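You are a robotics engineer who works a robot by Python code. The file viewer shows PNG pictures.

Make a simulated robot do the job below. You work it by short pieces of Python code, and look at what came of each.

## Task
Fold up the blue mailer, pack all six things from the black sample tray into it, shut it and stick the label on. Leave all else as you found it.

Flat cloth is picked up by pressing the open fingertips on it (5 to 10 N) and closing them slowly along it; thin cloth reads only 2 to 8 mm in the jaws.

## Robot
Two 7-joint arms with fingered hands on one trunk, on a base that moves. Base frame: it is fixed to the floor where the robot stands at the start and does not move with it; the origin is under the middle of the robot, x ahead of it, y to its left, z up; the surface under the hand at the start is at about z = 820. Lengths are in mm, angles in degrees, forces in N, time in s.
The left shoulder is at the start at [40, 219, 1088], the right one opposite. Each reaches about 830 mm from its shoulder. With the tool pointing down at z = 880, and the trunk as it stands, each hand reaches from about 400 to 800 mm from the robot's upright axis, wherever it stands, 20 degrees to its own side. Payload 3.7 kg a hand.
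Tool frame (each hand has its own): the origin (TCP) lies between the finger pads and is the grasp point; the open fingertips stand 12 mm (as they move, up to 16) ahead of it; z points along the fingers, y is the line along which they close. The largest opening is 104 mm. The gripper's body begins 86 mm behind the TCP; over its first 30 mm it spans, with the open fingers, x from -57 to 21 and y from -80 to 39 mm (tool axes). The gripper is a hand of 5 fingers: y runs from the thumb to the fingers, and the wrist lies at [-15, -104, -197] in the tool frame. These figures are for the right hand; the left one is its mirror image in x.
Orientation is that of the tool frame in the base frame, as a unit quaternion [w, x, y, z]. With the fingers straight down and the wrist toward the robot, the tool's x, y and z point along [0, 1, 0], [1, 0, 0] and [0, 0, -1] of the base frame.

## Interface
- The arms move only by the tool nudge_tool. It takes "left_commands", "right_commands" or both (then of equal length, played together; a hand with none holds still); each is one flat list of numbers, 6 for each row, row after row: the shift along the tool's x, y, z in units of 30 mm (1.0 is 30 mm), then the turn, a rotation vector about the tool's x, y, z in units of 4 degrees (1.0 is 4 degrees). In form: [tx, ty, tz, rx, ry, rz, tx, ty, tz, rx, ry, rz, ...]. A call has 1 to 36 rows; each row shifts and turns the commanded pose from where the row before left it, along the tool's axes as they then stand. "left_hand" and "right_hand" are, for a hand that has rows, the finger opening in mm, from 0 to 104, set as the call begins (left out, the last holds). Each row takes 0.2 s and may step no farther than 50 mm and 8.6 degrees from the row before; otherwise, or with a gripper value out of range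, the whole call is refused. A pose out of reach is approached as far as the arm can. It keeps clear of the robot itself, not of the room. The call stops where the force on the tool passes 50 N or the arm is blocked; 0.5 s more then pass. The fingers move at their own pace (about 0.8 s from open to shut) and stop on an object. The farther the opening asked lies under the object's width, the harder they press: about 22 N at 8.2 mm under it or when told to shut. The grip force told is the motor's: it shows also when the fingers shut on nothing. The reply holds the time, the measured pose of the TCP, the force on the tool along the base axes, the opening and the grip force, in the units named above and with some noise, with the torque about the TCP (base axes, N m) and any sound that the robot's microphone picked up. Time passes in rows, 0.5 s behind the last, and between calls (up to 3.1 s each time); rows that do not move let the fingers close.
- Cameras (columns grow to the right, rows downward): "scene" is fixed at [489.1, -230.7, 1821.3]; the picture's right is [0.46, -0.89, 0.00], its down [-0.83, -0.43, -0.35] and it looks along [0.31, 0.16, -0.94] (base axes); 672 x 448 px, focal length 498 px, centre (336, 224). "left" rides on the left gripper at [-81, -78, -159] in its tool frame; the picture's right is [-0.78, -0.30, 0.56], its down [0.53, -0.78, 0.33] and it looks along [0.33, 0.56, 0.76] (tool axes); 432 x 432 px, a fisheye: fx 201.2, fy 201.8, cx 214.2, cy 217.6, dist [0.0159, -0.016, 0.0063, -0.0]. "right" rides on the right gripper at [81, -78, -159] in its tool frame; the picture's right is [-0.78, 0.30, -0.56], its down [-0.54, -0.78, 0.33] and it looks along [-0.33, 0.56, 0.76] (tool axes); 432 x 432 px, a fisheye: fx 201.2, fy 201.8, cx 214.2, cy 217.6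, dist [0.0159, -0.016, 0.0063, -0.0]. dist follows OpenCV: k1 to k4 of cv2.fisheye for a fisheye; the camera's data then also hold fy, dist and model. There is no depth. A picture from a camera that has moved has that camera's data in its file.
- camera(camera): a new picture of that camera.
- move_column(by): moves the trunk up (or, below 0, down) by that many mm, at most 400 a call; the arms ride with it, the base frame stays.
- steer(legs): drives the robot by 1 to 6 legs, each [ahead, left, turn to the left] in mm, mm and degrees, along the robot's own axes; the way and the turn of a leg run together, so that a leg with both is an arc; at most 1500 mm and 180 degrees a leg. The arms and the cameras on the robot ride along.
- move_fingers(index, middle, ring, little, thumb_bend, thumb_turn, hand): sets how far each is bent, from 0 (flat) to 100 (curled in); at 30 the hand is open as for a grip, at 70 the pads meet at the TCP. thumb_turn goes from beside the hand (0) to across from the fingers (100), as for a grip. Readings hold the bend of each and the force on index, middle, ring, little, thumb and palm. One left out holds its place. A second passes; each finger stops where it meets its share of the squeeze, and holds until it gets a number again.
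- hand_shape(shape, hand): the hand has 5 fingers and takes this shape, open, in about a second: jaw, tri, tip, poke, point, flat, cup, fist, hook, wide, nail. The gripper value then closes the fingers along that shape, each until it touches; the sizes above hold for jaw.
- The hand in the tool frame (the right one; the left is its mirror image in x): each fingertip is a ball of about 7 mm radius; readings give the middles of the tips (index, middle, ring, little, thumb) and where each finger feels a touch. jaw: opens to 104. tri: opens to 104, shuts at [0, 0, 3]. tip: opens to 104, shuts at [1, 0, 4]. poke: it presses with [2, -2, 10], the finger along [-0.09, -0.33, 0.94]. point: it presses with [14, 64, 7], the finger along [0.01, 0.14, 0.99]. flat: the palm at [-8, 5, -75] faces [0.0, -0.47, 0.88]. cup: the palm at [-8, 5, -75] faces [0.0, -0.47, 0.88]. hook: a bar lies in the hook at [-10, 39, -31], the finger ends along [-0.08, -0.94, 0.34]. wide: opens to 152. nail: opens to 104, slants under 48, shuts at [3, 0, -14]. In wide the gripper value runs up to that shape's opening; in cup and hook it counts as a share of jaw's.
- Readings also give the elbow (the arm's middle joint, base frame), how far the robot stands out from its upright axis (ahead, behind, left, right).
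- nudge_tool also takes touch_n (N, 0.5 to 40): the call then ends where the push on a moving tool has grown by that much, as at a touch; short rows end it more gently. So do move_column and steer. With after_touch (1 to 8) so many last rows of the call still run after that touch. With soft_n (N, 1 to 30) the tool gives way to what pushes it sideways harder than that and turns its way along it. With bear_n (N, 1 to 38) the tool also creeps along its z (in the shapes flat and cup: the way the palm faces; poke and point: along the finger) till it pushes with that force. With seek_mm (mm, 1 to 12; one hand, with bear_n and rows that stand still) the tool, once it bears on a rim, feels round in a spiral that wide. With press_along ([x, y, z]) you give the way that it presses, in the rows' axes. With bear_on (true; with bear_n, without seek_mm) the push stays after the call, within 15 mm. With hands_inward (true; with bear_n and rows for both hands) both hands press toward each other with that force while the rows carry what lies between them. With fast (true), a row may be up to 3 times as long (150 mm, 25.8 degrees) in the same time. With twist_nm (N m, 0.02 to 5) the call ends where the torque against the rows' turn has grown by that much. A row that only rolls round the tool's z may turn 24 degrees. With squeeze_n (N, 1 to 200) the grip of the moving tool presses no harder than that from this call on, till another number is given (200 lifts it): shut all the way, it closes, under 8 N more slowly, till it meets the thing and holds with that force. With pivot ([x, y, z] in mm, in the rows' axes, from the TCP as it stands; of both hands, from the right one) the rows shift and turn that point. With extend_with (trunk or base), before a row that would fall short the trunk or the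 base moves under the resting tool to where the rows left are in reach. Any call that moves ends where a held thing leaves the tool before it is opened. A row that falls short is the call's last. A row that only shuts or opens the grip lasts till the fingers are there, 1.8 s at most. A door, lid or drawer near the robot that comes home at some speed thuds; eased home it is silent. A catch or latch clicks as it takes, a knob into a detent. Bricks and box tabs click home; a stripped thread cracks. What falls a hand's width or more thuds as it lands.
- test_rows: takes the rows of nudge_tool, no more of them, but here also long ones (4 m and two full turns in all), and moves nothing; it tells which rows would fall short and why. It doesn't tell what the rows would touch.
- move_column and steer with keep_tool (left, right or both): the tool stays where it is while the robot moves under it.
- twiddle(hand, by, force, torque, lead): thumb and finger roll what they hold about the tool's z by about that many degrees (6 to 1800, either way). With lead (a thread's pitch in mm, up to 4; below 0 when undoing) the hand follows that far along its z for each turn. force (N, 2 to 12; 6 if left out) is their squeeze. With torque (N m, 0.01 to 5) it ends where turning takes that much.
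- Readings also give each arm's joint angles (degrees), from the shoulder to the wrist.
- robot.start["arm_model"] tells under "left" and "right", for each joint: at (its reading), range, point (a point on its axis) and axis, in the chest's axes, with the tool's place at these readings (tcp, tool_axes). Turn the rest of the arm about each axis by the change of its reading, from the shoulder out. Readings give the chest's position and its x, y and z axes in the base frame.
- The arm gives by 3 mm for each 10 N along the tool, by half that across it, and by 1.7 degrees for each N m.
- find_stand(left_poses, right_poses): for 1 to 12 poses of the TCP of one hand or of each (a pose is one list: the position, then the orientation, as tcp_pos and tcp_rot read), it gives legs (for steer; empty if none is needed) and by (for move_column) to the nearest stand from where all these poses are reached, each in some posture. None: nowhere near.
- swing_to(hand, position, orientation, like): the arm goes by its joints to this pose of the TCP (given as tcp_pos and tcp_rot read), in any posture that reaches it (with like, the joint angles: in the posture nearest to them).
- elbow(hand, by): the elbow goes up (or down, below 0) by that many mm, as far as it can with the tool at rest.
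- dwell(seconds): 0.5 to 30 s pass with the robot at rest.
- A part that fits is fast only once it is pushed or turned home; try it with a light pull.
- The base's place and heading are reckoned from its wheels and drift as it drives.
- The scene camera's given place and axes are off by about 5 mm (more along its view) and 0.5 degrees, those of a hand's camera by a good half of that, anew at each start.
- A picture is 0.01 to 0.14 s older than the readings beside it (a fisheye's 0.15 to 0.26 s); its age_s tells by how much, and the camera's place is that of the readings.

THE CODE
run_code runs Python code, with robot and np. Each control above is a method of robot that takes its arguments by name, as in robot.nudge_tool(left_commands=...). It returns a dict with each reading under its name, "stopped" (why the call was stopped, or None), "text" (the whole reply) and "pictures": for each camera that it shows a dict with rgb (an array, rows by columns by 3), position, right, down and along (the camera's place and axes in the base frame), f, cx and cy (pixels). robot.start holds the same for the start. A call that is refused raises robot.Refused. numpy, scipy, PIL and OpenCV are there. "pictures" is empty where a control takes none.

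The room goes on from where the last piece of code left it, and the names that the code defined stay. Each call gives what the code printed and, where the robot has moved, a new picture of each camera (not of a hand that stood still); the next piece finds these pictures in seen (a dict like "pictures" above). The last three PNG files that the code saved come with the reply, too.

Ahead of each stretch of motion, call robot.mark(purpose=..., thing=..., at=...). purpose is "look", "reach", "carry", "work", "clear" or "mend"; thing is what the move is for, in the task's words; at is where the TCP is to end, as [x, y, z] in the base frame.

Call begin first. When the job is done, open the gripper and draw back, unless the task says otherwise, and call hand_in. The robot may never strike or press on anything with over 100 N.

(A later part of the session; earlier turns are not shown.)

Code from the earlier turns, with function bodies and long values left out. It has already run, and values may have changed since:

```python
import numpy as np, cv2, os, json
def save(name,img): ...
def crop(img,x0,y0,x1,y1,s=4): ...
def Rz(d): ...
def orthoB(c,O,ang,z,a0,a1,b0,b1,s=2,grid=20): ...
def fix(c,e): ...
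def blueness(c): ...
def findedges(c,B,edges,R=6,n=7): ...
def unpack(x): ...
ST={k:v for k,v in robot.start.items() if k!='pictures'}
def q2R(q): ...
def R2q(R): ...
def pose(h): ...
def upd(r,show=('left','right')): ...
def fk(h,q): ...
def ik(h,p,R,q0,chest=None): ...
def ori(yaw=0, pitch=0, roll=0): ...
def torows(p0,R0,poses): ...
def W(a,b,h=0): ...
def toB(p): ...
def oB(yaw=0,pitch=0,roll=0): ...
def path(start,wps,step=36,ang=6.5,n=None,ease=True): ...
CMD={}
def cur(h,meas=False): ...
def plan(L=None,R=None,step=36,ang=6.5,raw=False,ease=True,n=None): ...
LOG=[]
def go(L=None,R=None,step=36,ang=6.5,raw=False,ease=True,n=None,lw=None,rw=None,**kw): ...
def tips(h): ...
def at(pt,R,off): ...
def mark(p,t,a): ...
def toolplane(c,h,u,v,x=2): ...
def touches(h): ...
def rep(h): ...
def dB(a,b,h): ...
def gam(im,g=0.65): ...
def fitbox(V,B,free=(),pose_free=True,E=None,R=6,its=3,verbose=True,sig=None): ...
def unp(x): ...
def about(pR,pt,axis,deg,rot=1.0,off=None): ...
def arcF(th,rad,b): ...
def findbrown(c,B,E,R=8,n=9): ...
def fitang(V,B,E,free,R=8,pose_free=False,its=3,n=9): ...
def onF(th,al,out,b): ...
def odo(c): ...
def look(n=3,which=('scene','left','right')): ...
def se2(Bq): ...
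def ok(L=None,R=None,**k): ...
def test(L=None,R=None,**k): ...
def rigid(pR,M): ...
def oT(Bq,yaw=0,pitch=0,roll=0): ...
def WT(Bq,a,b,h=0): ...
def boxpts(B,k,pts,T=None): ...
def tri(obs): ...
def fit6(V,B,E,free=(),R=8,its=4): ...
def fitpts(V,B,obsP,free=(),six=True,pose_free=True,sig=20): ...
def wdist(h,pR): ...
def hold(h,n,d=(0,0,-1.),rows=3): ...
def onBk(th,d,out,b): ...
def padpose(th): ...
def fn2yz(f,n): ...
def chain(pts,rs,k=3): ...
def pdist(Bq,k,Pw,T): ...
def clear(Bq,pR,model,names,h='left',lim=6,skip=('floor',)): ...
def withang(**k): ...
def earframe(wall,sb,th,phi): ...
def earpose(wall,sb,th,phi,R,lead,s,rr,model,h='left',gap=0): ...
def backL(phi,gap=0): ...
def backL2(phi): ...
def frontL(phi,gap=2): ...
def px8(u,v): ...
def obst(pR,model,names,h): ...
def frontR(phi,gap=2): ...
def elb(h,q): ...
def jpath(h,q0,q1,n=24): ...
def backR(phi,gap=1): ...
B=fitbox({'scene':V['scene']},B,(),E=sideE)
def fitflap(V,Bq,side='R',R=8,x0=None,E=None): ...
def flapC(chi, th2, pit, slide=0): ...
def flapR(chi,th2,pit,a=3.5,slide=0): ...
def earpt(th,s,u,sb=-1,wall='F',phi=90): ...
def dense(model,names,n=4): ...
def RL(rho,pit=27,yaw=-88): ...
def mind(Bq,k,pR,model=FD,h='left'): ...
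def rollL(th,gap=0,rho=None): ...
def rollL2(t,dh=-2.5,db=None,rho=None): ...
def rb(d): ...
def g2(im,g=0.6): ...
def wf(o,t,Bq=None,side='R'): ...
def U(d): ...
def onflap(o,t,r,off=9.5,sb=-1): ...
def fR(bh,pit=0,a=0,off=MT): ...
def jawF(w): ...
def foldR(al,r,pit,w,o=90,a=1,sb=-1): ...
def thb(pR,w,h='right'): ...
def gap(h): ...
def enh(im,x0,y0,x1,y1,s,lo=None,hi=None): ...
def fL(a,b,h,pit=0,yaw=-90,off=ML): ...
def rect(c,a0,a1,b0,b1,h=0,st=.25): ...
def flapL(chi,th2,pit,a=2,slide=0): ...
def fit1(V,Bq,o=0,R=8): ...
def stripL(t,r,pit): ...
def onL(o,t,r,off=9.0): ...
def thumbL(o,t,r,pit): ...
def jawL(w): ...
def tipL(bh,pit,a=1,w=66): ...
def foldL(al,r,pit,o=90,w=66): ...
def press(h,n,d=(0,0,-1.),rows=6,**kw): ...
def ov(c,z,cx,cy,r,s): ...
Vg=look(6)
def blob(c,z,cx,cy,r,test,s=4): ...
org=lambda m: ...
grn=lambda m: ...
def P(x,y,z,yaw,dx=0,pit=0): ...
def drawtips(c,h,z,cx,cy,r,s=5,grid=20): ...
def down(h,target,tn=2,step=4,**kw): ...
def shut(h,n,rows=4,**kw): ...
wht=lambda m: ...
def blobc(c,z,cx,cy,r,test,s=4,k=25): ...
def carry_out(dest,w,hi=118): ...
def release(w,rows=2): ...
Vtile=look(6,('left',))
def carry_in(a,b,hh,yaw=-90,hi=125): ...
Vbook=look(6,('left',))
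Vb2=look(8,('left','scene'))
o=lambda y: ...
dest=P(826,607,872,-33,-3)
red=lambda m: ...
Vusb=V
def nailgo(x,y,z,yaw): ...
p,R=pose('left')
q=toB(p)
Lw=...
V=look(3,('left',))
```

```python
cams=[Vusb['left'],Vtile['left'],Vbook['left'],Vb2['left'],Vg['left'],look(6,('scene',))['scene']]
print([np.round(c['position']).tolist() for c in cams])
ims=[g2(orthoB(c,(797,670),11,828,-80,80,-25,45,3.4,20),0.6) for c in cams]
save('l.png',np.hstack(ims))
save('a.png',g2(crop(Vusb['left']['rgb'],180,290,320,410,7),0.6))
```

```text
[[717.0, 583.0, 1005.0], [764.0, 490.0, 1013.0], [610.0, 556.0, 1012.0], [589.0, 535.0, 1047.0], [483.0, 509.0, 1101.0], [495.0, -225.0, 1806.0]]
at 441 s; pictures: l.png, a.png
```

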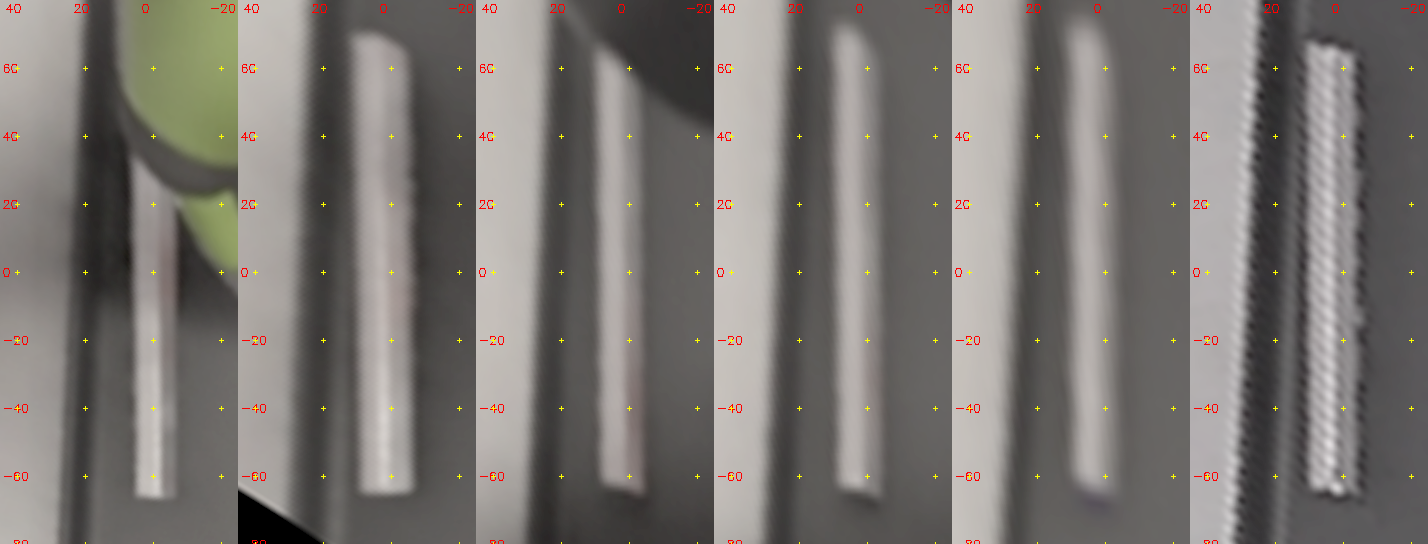

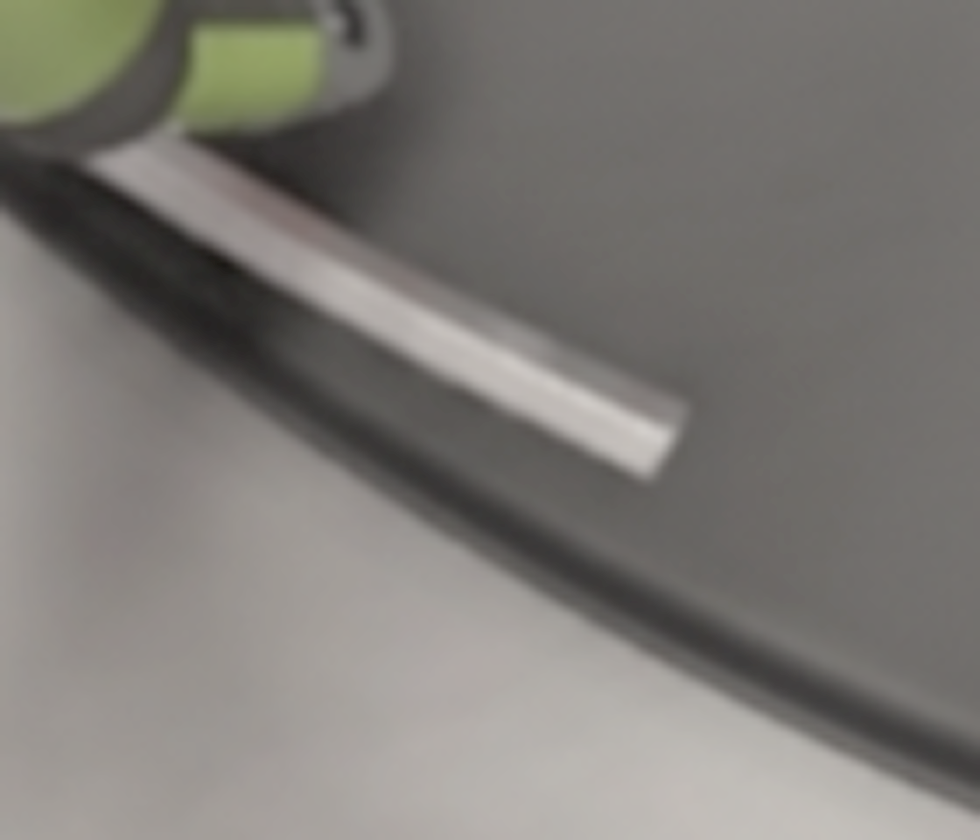

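```python
def RW(a,b,z): return np.r_[(Rz(11)@np.array([a,b,0.]))[:2]+[797,670],z]
p,R=pose('left'); q=toB(p); CMD.pop('left',None)
dest=at(RW(-35,11,850),ori(-79),[0,-35,3])
Lw=[(p+[0,0,25],R),(W(q[0],q[1]+4,72),R),(W(q[0]+4,q[1]+70,104),oB(-90)),(W(0,280,105),oB(-89)),(dest[0]+[-35,-50,35],ori(-79)),dest]
if ok(L=Lw):
    mark('reach','metal rod',dest[0]-[0,0,15])
    pl=plan(L=Lw)['left']; k=2
    r=go(L=pl[:k+1],raw=True); r=go(L=pl[k+1:],raw=True,lw=56); print(ST['left_fingertips'],ST['left_joint angles'])
Vrod=look(6,('left',)); c=Vrod['left']
def toR(p): return Rz(-11)@(np.array(p)-[797,670,0])
print(np.round([toR(t) for t in tips('left')[[0,4]]],1),np.round(toR(c['position'])))
save('l.png',np.hstack([g2(orthoB(c,(797,670),11,z,-90,70,-40,50,5,10),0.6) for z in (829,833)]))
```

```text
20 rows: every row is in reach
t 442.3 stopped: None | left joints allow a turn about the tool's z of: [110.0, -130.0]
  left pos [565.3, 129.9, 910.2] F [0.1, 0.9, -0.5] M [-0.01, -0.02, -0.01] w 29.6 ff [0.0, 0.0, 0.1, 0.1, 0.0, 0.0] gf 0.1
   left rows 3 box [-34.9  68.8  87.3] err [ 1.7 -0.1  1.7] 0.1
t 446.7 stopped: None | left joints allow a turn about the tool's z of: [50.0, -250.0]
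  left pos [768.6, 639.2, 851.7] F [0.1, -0.4, 0.8] M [0.02, 0.02, 0.0] w 55.2 ff [0.1, 0.1, 0.0, 0.0, 0.1, 0.0] gf 0.0
   left rows 17 box [241.4 542.5  28.8] err [ 1.4 -0.6 -1.3] 0.5
[[-0.7, 35.0, -7.4], [8.0, -3.8, -47.0], [24.2, -7.3, -55.5], [36.5, -8.1, -61.4], [0.4, -36.4, -8.9]] [75.7, 59.2, -73.0, 62.9, 116.6, -79.6, -74.2]
[[-34.6 -59.8 859. ]
 [-33.1  11.5 860.8]] [-113.   55. 1012.]
at 447 s; pictures: scene, left, l.png
```

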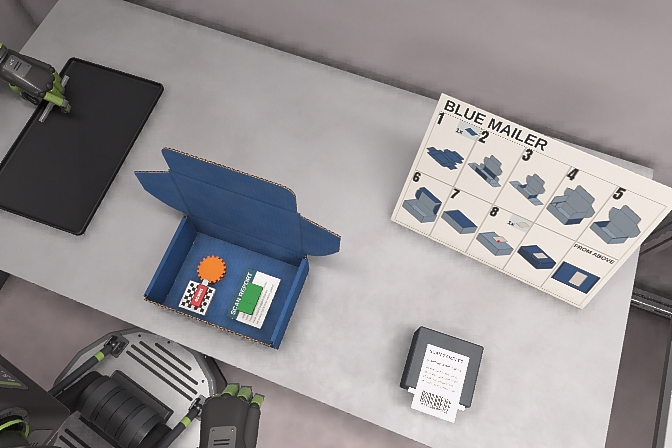

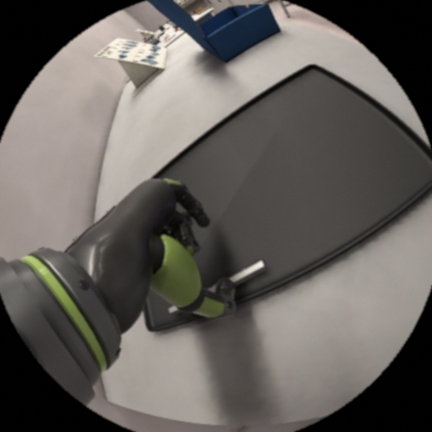

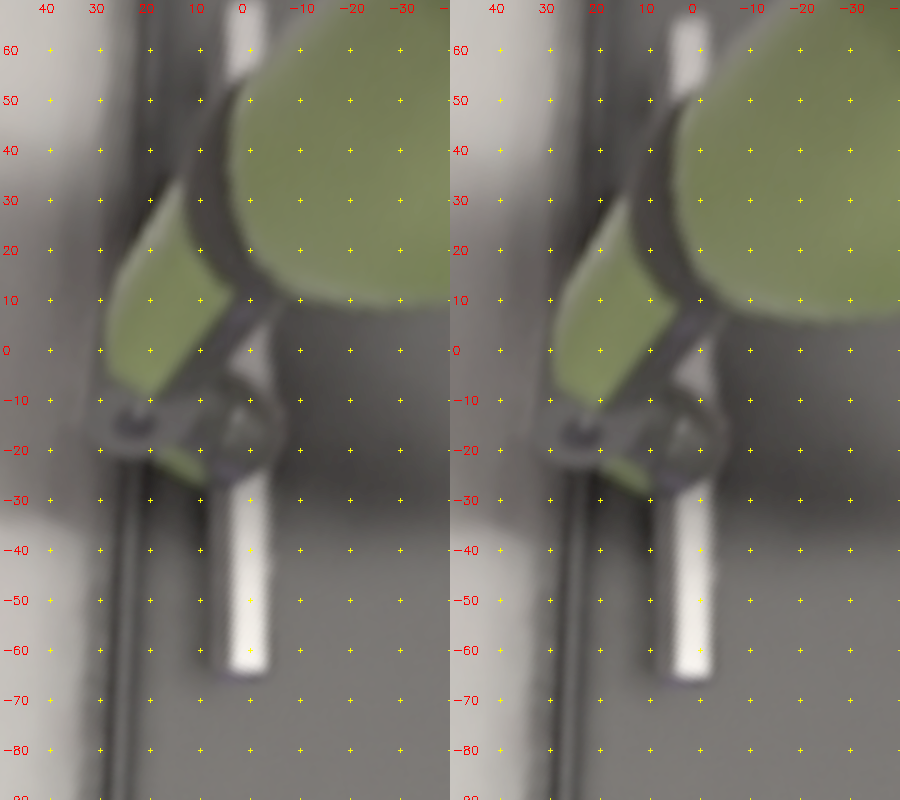

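```python
CMD.pop('left',None)
t1=at(RW(-3,10.5,846),ori(-79),[0,-47,3])
mark('work','metal rod',t1[0]+[0,0,-14])
r=go(L=[t1],step=12,lw=80); ft=np.array(ST['left_fingertips']); print(ft[0],ft[4],np.round([toR(t) for t in tips('left')[[0,4]]],1))
V=look(4,('left',)); c=V['left']
save('l.png',g2(orthoB(c,(797,670),11,831.5,-90,70,-40,50,5,10),0.6))
```

```text
t 448.0 stopped: None | left joints allow a turn about the tool's z of: [20.0, -220.0]
  left pos [801.1, 632.5, 850.4] F [0.1, -0.6, -1.6] M [-0.03, 0.0, 0.02] w 77.9 ff [0.0, 0.0, 0.0, 0.0, 0.1, 0.0] gf 0.0
   left rows 4 box [272.6 531.   27.5] err [ 0.1 -1.1  1.4] 0.2
[-0.3 46.9  5. ] [ -0.4 -47.4   3. ] [[ -3.5 -84.5 845.6]
 [ -3.5   9.8 847.2]]
at 448 s; pictures: scene, left, l.png
```

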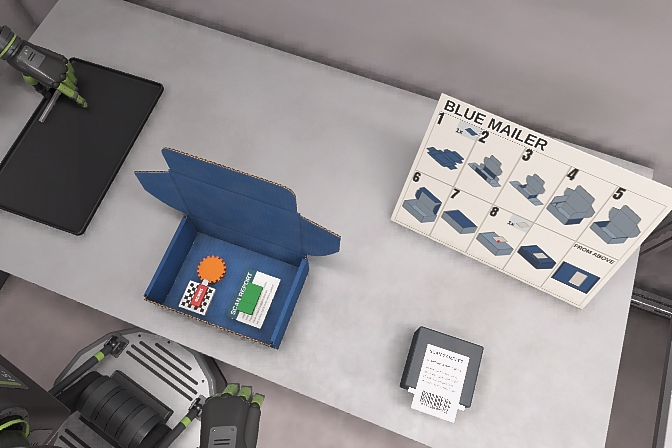

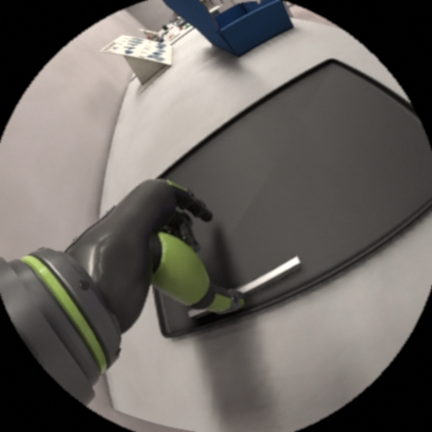

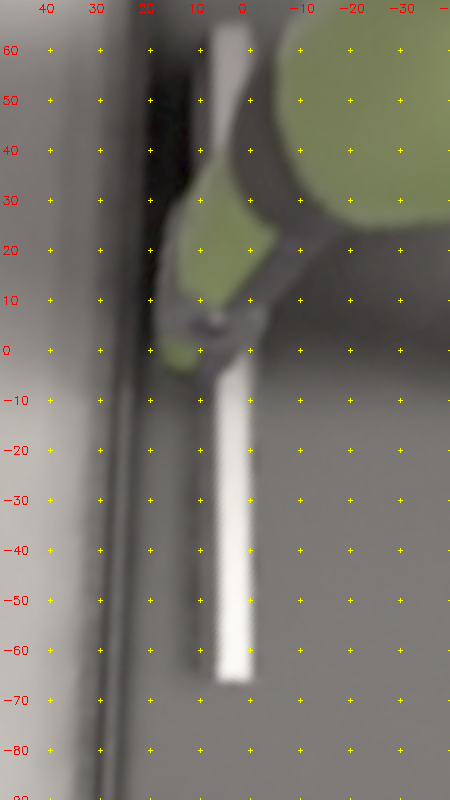

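```python
CMD.pop('left',None); offT=[-0.4,-47.4,3]
s=cur('left'); t1=at(RW(-1,14,842),ori(-79,0.6),offT); t2=at(RW(-1,14,832.5),ori(-79,0.6),offT)
r=go(L=path(s,[t1,t2],step=3,ang=3,ease=False),raw=True,touch_n=1.5); print(np.round([toR(t) for t in tips('left')[[0,4]]],1),r.get('left_touch'))
z=tips('left')[4][2]
if z<837:
    p,R=pose('left'); CMD.pop('left',None); d=Rz(11)@np.array([0,-1.,0])
    r=go(L=[(p+d*38+[0,0,max(0,833-z)],R)],step=8); print(np.round([toR(t) for t in tips('left')[[0,4]]],1),r.get('left_touch'))
V=look(4,('left','scene')); c=V['left']
save('l.png',g2(orthoB(c,(797,670),11,831.5,-90,80,-80,50,5,10),0.6))
```

```text
t 449.3 stopped: stopped in row 4 (left hand): the force on the tool changed by as much as was asked; the commanded pose now lies on the row's line, as far along as the tool got | left joints allow a turn about the tool's z of: [20.0, -220.0] / stopped in row 4 (left hand): the force on the tool changed by as much as was asked; the commanded pose now lies on the row's line, as far along as the tool got
  left pos [802.2, 638.8, 843.8] F [-0.4, 1.2, 0.3] M [-0.01, -0.01, -0.01] w 77.9 ff [0.1, 0.0, 0.0, 0.0, 0.0, 0.0] gf 0.1
   left rows 6 box [274.6 537.1  20.9] err [-0.6  1.7  7.8] 0.5
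[[ -0.9 -78.5 839. ]
 [ -1.6  17.6 841.5]] None
at 449 s; pictures: scene, left, l.png
```

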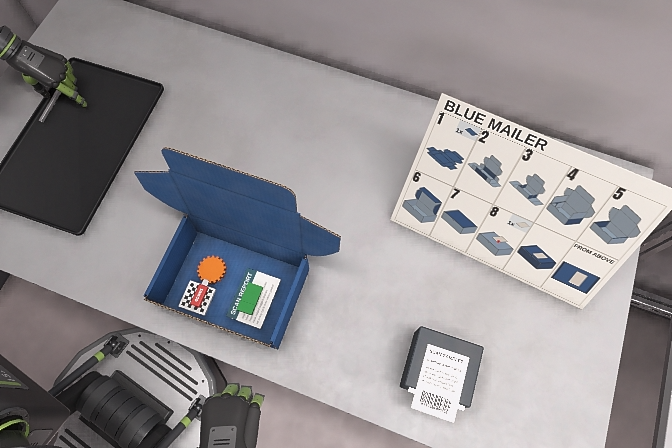

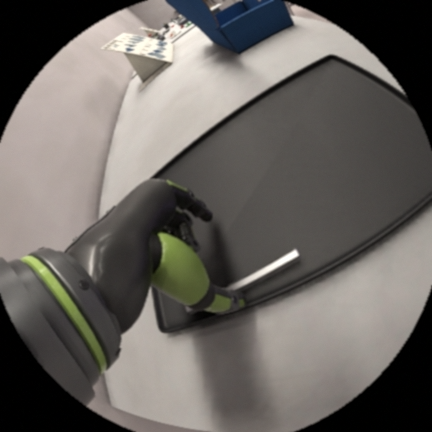

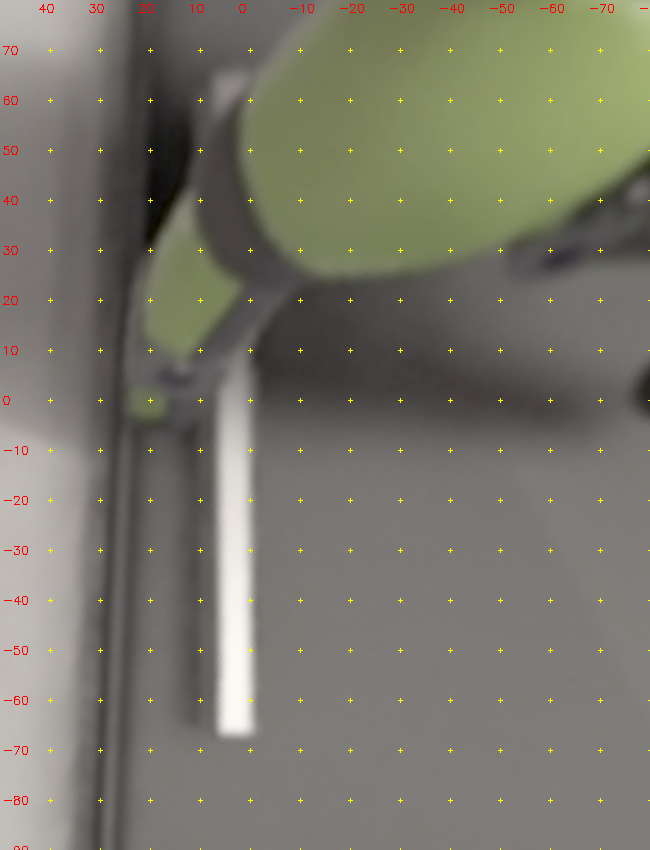

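```python
p,R=pose('left'); CMD.pop('left',None); d=Rz(11)@np.array([0,-1.,0]); R1=ori(-79,1.2)
c0=tips('left')[4]; offT=np.array(ST['left_fingertips'][4])
seq=[at(c0+d*3+[0,0,0.],R,offT),at(c0+d*4.5+[0,0,-1.5],R1,offT)]+[at(c0+d*4.5+[0,0,-k],R1,offT) for k in (4,6.5,9)]
r=go(L=seq,raw=True,touch_n=2.5); print(np.round([toR(t) for t in tips('left')[[0,4]]],1),r.get('left_touch'))
z=tips('left')[4][2]
if z<837.5:
    p,R=pose('left'); CMD.pop('left',None)
    r=go(L=[(p+d*36+[0,0,max(0,833-z)],R)],step=8); print(np.round([toR(t) for t in tips('left')[[0,4]]],1),r.get('left_touch'))
V=look(4,('left','scene')); c=V['left']
save('l.png',g2(orthoB(c,(797,670),11,831.5,-90,80,-80,50,5,10),0.6))
```

```text
t 451.3 stopped: None | left joints allow a turn about the tool's z of: [20.0, -220.0]
  left pos [804.3, 633.7, 838.2] F [0.1, 0.4, -0.7] M [0.02, 0.03, 0.01] w 77.9 ff [0.1, 0.0, 0.1, 0.0, 0.0, 0.0] gf 0.1
   left rows 5 box [275.9 531.8  15.3] err [ 1.6 -0.7  2.6] 0.5
[[ -0.1 -84.  834.4]
 [ -0.1  12.1 834.9]] None
t 453.0 stopped: None | left joints allow a turn about the tool's z of: [20.0, -220.0]
  left pos [811.7, 599.3, 838.1] F [-0.2, -0.1, 0.0] M [0.01, -0.02, -0.02] w 77.9 ff [0.0, 0.0, 0.1, 0.1, 0.1, 0.0] gf 0.0
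   left rows 6 box [278.2 496.6  15.2] err [ 0.5  0.9 -0.1] 0.0
[[   0.6 -119.2  834.3]
 [   0.6  -23.1  834.8]] None
at 453 s; pictures: scene, left, l.png
```

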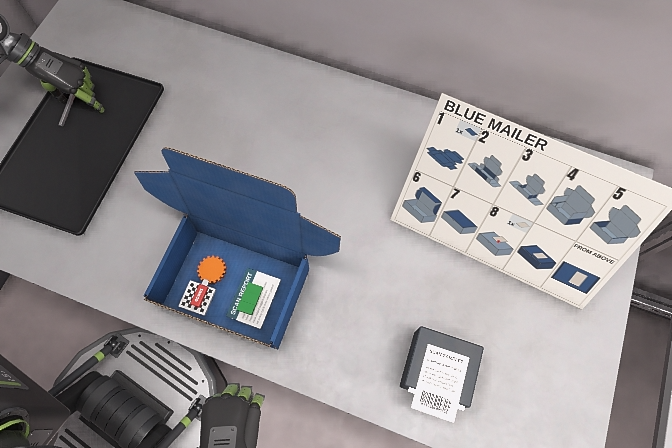

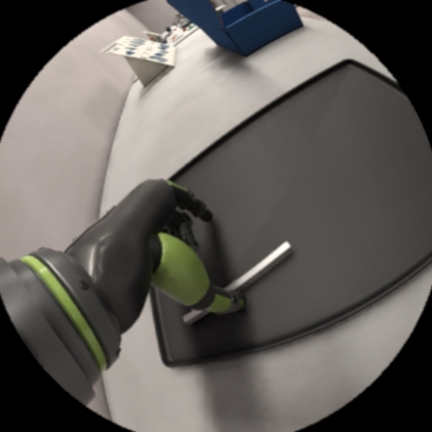

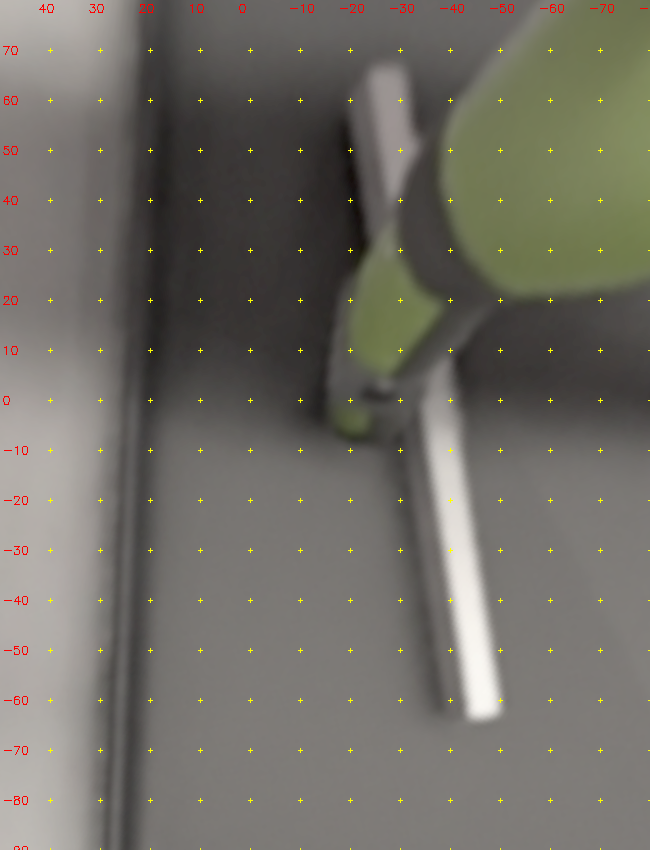

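```python
cb=RW(0,-36.2,0)[:2]; CMD.pop('left',None)
mark('reach','metal rod',[*cb,816])
r=go(L=[nailgo(*cb,858,-70.5)],step=14)
r=go(L=[nailgo(*cb,845,-70.5)],step=5,lw=27); print(np.round([toR(t) for t in tips('left')[[0,4]]],1))
V=look(3,('left',)); im=g2(orthoB(V['left'],(797,670),11,835,-90,80,-80,20,5,10),0.6)
for t in tips('left')[[0,4]]: q=toR(t); cv2.circle(im,(int((20-q[1])*5),int((80-q[0])*5)),35,(0,255,255),1)
save('l.png',im)
```

```text
t 454.2 stopped: None | left joints allow a turn about the tool's z of: [30.0, -210.0]
  left pos [804.4, 634.0, 843.2] F [1.1, 0.4, -0.7] M [0.02, 0.0, 0.0] w 77.9 ff [0.1, 0.1, 0.0, 0.0, 0.1, 0.0] gf 0.0
   left rows 4 box [276.1 532.   20.3] err [-0.9 -1.   0.2] 0.4
t 455.5 stopped: None | left joints allow a turn about the tool's z of: [30.0, -210.0]
  left pos [803.5, 633.6, 829.6] F [-0.4, -0.2, -0.7] M [0.02, 0.01, 0.02] w 30.3 ff [0.0, 0.1, 0.1, 0.0, 0.0, 0.1] gf 1.6
   left rows 4 box [275.1 531.8   6.7] err [-1.8 -1.4 -0.4] 0.3
[[  1.4 -57.3 844. ]
 [ -5.7 -13.7 844.2]]
at 455 s; pictures: scene, left, l.png
```

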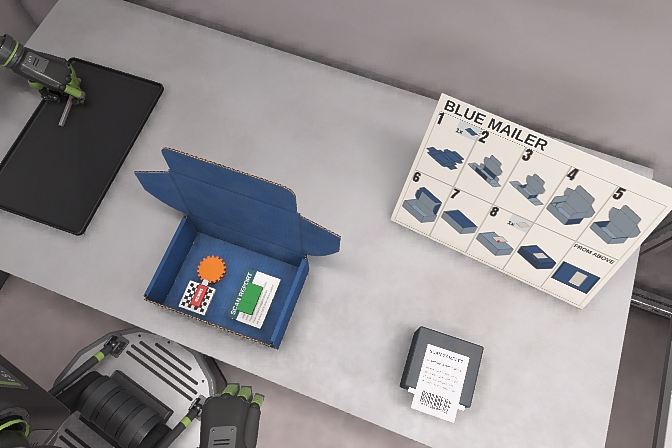

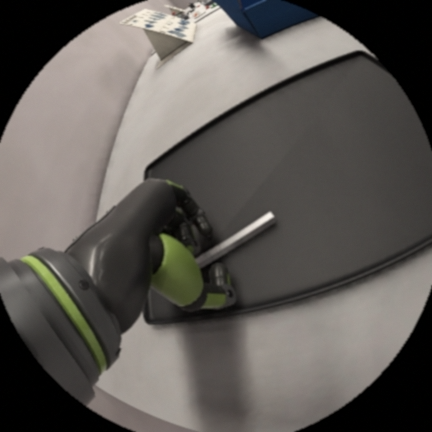

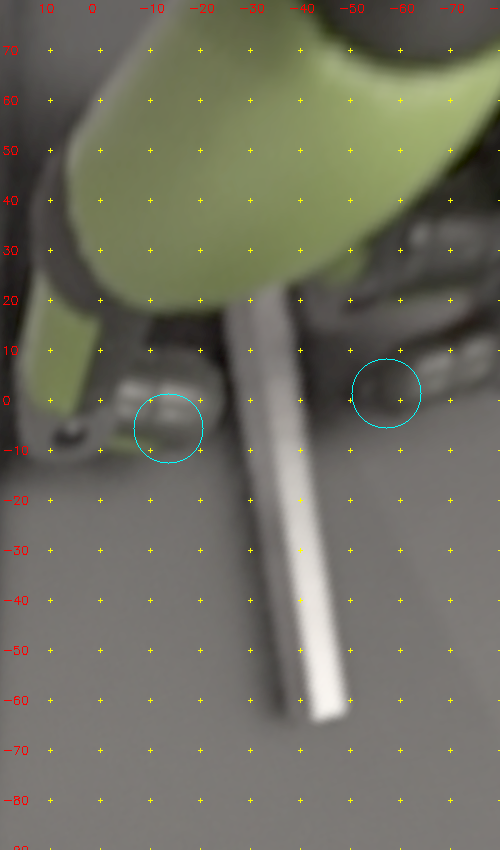

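```python
cb=RW(0.5,-36,0)[:2]; CMD.pop('left',None)
r=down('left',nailgo(*cb,825,-70.5),tn=2.5,step=3.5); print(np.round([toR(t) for t in tips('left')[[0,4]]],1)); touches('left')
r=shut('left',7,rows=5,bear_n=3); print(ST['left_fingertips'][0],ST['left_fingertips'][4])
p,R=pose('left'); CMD.pop('left',None)
mark('carry','metal rod',W(-3,9,-5))
r=go(L=[(p+[0,0,d],R) for d in (4,11,19,27)],raw=True); touches('left')
V=look(3,('left',)); save('l.png',g2(crop(V['left']['rgb'],150,180,300,330,5),0.7))
```

```text
t 457.1 stopped: stopped in row 6 (left hand): the force on the tool changed by as much as was asked; the commanded pose now lies on the row's line, as far along as the tool got | left joints allow a turn about the tool's z of: [30.0, -210.0] / stopped in row 6 (left hand): the force on the tool changed by as much as was asked; the commanded pose now lies on the row's line, as far along as the tool got
  left pos [806.0, 634.1, 817.0] F [-0.1, 0.4, 0.8] M [0.0, 0.02, -0.03] w 26.7 ff [1.1, 0.1, 0.1, 0.0, 0.0, 0.0] gf 0.0
   left rows 6 box [277.7 531.9  -5.9] err [ 0.2 -1.2  7. ] 0.5
[[  2.2 -57.6 831.8]
 [ -4.8 -16.9 832.1]]
   left_touch: [[-6.4, 16.1, -7.4], -, -, -, -]
    finger 0 box [274.5 514.9   1.5]
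t 459.9 stopped: None | left joints allow a turn about the tool's z of: [30.0, -210.0]
  left pos [806.1, 633.7, 817.3] F [-0.1, 1.0, 1.8] M [-0.01, -0.01, -0.01] w 6.5 ff [4.8, 0.0, 0.1, 0.0, 4.7, 0.1] gf 4.6
   left_touch: [[-4.7, 4.0, -11.1], -, -, -, [-2.9, -8.0, -12.1]]
    finger 0 box [273.8 526.7   5.5]
    finger 4 box [273.3 538.8   6.5]
   touch z [[803.0, 628.4, 828.4], None, None, None, [800.7, 640.3, 829.4]]
[-3.6, 9.4, -14.0] [-2.9, -12.1, -15.5]
t 461.0 stopped: None | left joints allow a turn about the tool's z of: [30.0, -210.0]
  left pos [805.7, 634.0, 843.1] F [0.1, 0.6, -0.1] M [-0.03, -0.01, -0.01] w 3.9 ff [6.1, 0.1, 0.0, 0.1, 6.0, 0.0] gf 7.2
   left rows 4 box [277.4 531.8  20.2] err [-0.4  0.3 -1.2] 0.1
   left_touch: [[-0.9, 2.9, -9.1], -, -, -, [-1.8, -6.7, -10.1]]
    finger 0 box [277.  528.8  29.3]
    finger 4 box [274.3 538.1  30.3]
at 461 s; pictures: scene, left, l.png
```

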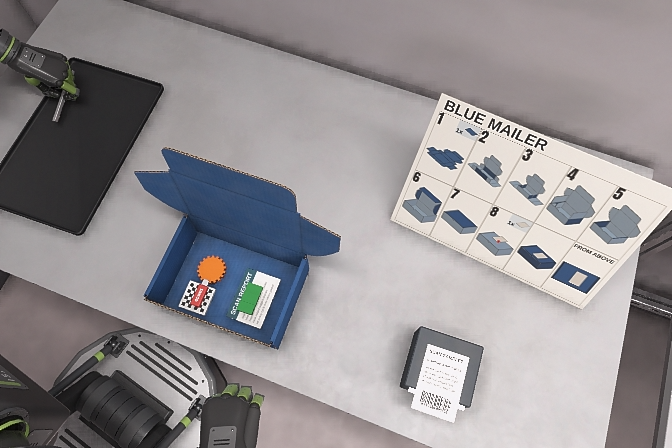

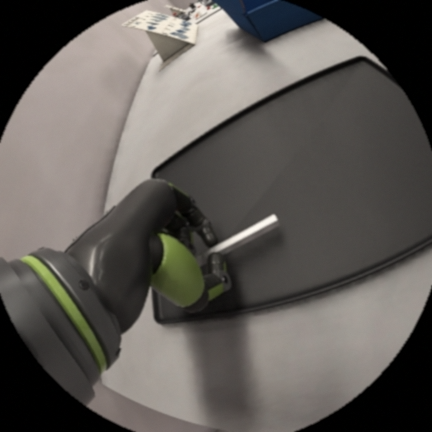

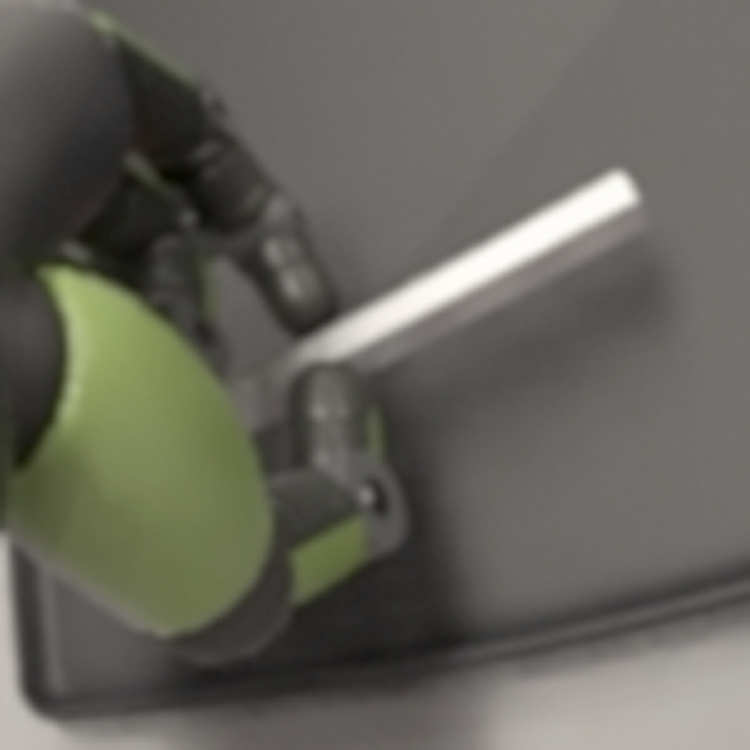

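```python
V0=V; t0=np.array(ST['left_fingertips'])[[0,4]]
r=go(L=[nailgo(690,520,856,-75)],step=18); touches('left'); print(t0,np.array(ST['left_fingertips'])[[0,4]],ST['left_touch'])
V1=look(3,('left',))
save('l.png',np.hstack([g2(crop(x['left']['rgb'],170,190,300,320,5),0.7) for x in (V0,V1)]))
```

```text
t 463.4 stopped: None | left joints allow a turn about the tool's z of: [150.0, -180.0]
  left pos [693.0, 523.3, 841.3] F [-0.3, -0.6, -1.6] M [0.02, -0.05, 0.0] w 3.9 ff [6.2, 0.0, 0.0, 0.0, 6.1, 0.0] gf 7.4
   left rows 10 box [149.5 439.   18.4] err [1.6 2.9 0.3] 0.3
   left_touch: [[-0.8, 3.7, -8.4], -, -, -, [-2.7, -6.4, -10.4]]
    finger 0 box [149.2 435.3  26.8]
    finger 4 box [146.1 445.1  28.8]
[[ -4.2   7.6 -13.9]
 [ -2.6 -11.9 -15.1]] [[ -4.2   7.6 -13.9]
 [ -2.6 -11.9 -15.1]] [[-0.8, 3.7, -8.4], None, None, None, [-2.7, -6.4, -10.4]]
at 463 s; pictures: scene, left, l.png
```

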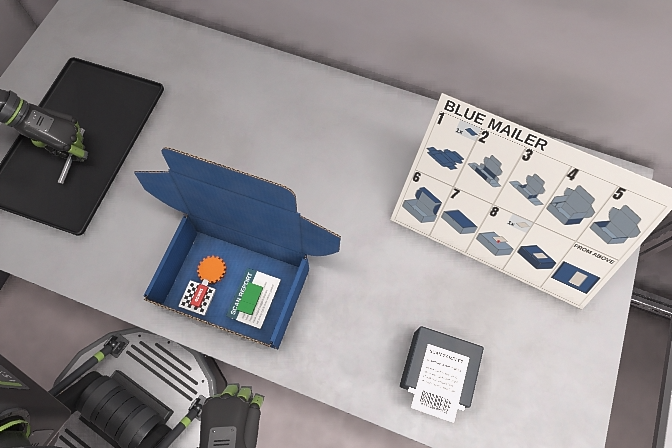

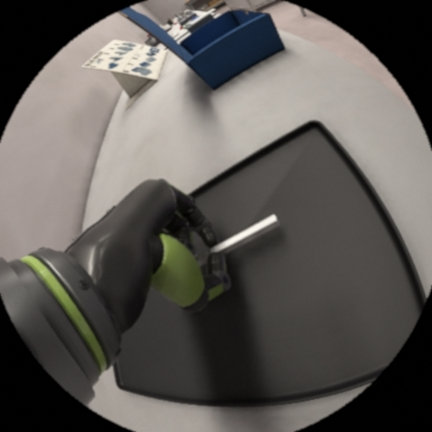

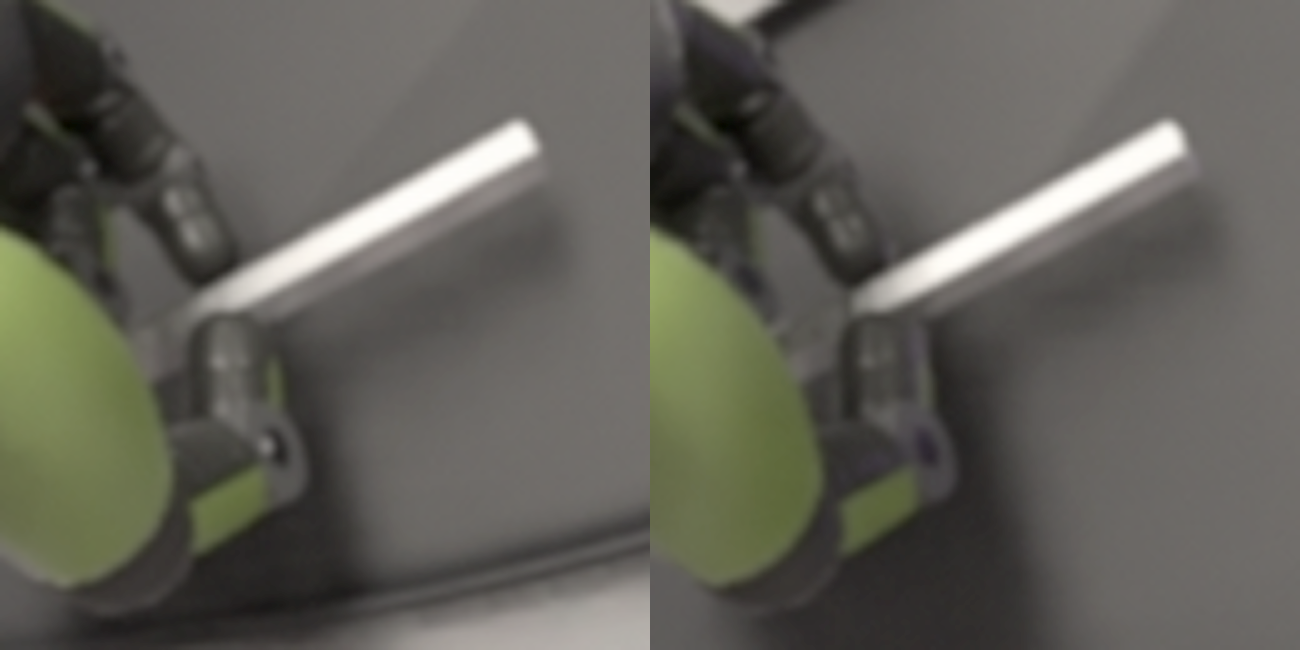

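```python
Lw=[(W(60,345,52),oB(-86)),(W(-2,240,98),oB(-90)),(W(-4,130,106),oB(-90)),(W(-3,45,98),oB(-90)),(W(-2,5,62),oB(-90)),(W(-2,3,35),oB(-90)),(W(-2,3,16),oB(-90))]
if ok(L=Lw,step=22):
    r=go(L=Lw,step=22); touches('left')
V=look(3,('left',)); save('l.png',g2(orthoB(V['left'],(B['x'],B['y']),B['yaw'],B['z']+18,-100,100,-130,140,3,20),0.7))
```

```text
27 rows: every row is in reach
t 469.8 stopped: None | left joints allow a turn about the tool's z of: [70.0, -90.0]
  left pos [606.7, 71.0, 839.8] F [1.7, 0.1, -0.6] M [0.0, -0.02, 0.04] w 3.5 ff [7.1, 0.0, 0.0, 0.0, 7.2, 0.1] gf 7.0
   left rows 27 box [-2.7  4.4 16.9] err [-0.9  1.3  0.9] 0.3
   left_touch: [[-0.5, 2.3, -9.1], -, -, -, [-2.1, -7.1, -10.0]]
    finger 0 box [-3.2  2.2 26. ]
    finger 4 box [-4.8 11.6 26.8]
at 470 s; pictures: scene, left, l.png
```

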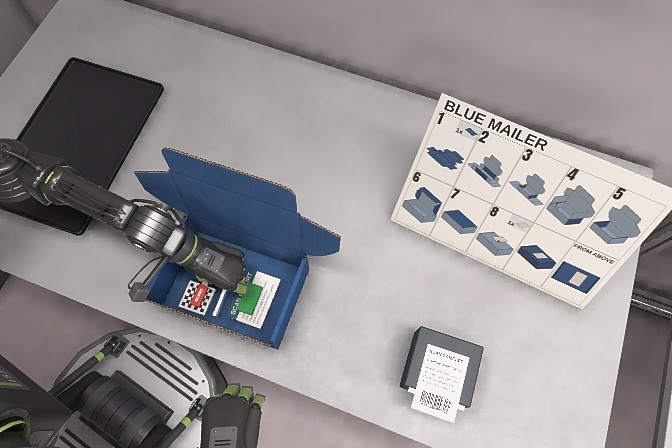

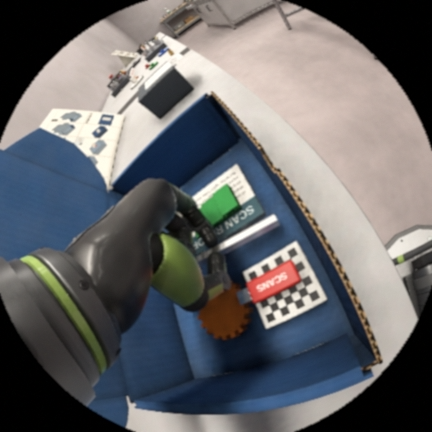

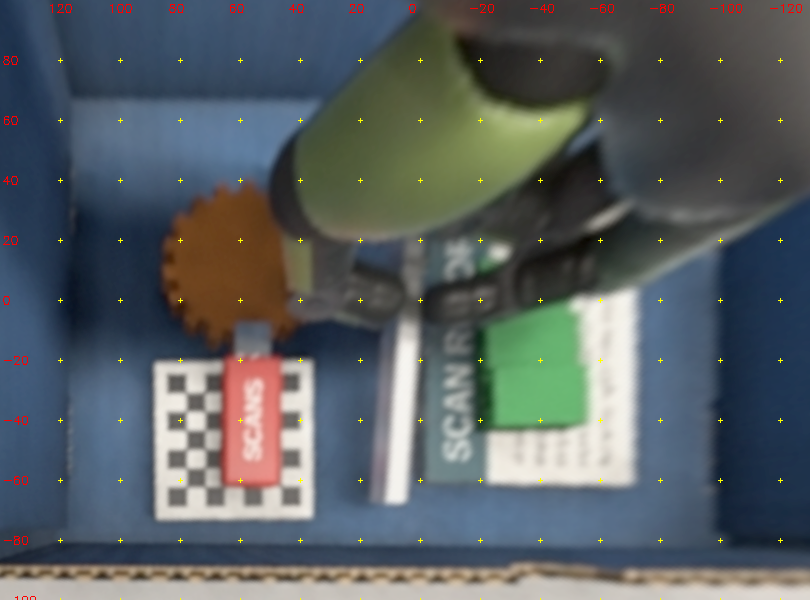

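```python
CMD.pop('left',None)
r=down('left',(W(-1.5,3.5,-6),oB(-88)),tn=1.8,step=3.5); touches('left')
release(19,1); touches('left')
V=look(3,('left',)); save('l.png',g2(orthoB(V['left'],(B['x'],B['y']),B['yaw'],B['z']+10,-100,100,-130,140,3,20),0.7))
```

```text
t 471.7 stopped: stopped in row 7 (left hand): the force on the tool changed by as much as was asked; the commanded pose now lies on the row's line, as far along as the tool got | left joints allow a turn about the tool's z of: [70.0, -90.0] / stopped in row 7 (left hand): the force on the tool changed by as much as was asked; the commanded pose now lies on the row's line, as far along as the tool got
  left pos [607.0, 70.7, 823.2] F [-1.4, 0.0, 1.1] M [-0.01, -0.01, 0.0] w 3.7 ff [8.4, 0.0, 0.0, 0.0, 7.5, 0.0] gf 6.7
   left rows 7 box [-2.4  4.1  0.3] err [-1.   0.5  6.3] 0.7
   left_touch: [[-0.9, 2.7, -8.7], -, -, -, [-0.7, -7.7, -10.4]]
    finger 0 box [-3.2  1.4  9. ]
    finger 4 box [-3.2 11.8 10.7]
t 473.0 stopped: None | left joints allow a turn about the tool's z of: [70.0, -90.0]
  left pos [608.3, 71.1, 823.1] F [1.2, -0.1, 2.5] M [0.05, -0.03, 0.01] w 24.1 ff [0.1, 0.1, 0.0, 0.0, 1.6, 0.0] gf 0.0
   left_touch: [-, -, -, -, [0.2, -37.1, -9.8]]
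    finger 4 box [-1.8 41.4 10. ]
at 473 s; pictures: scene, left, l.png
```

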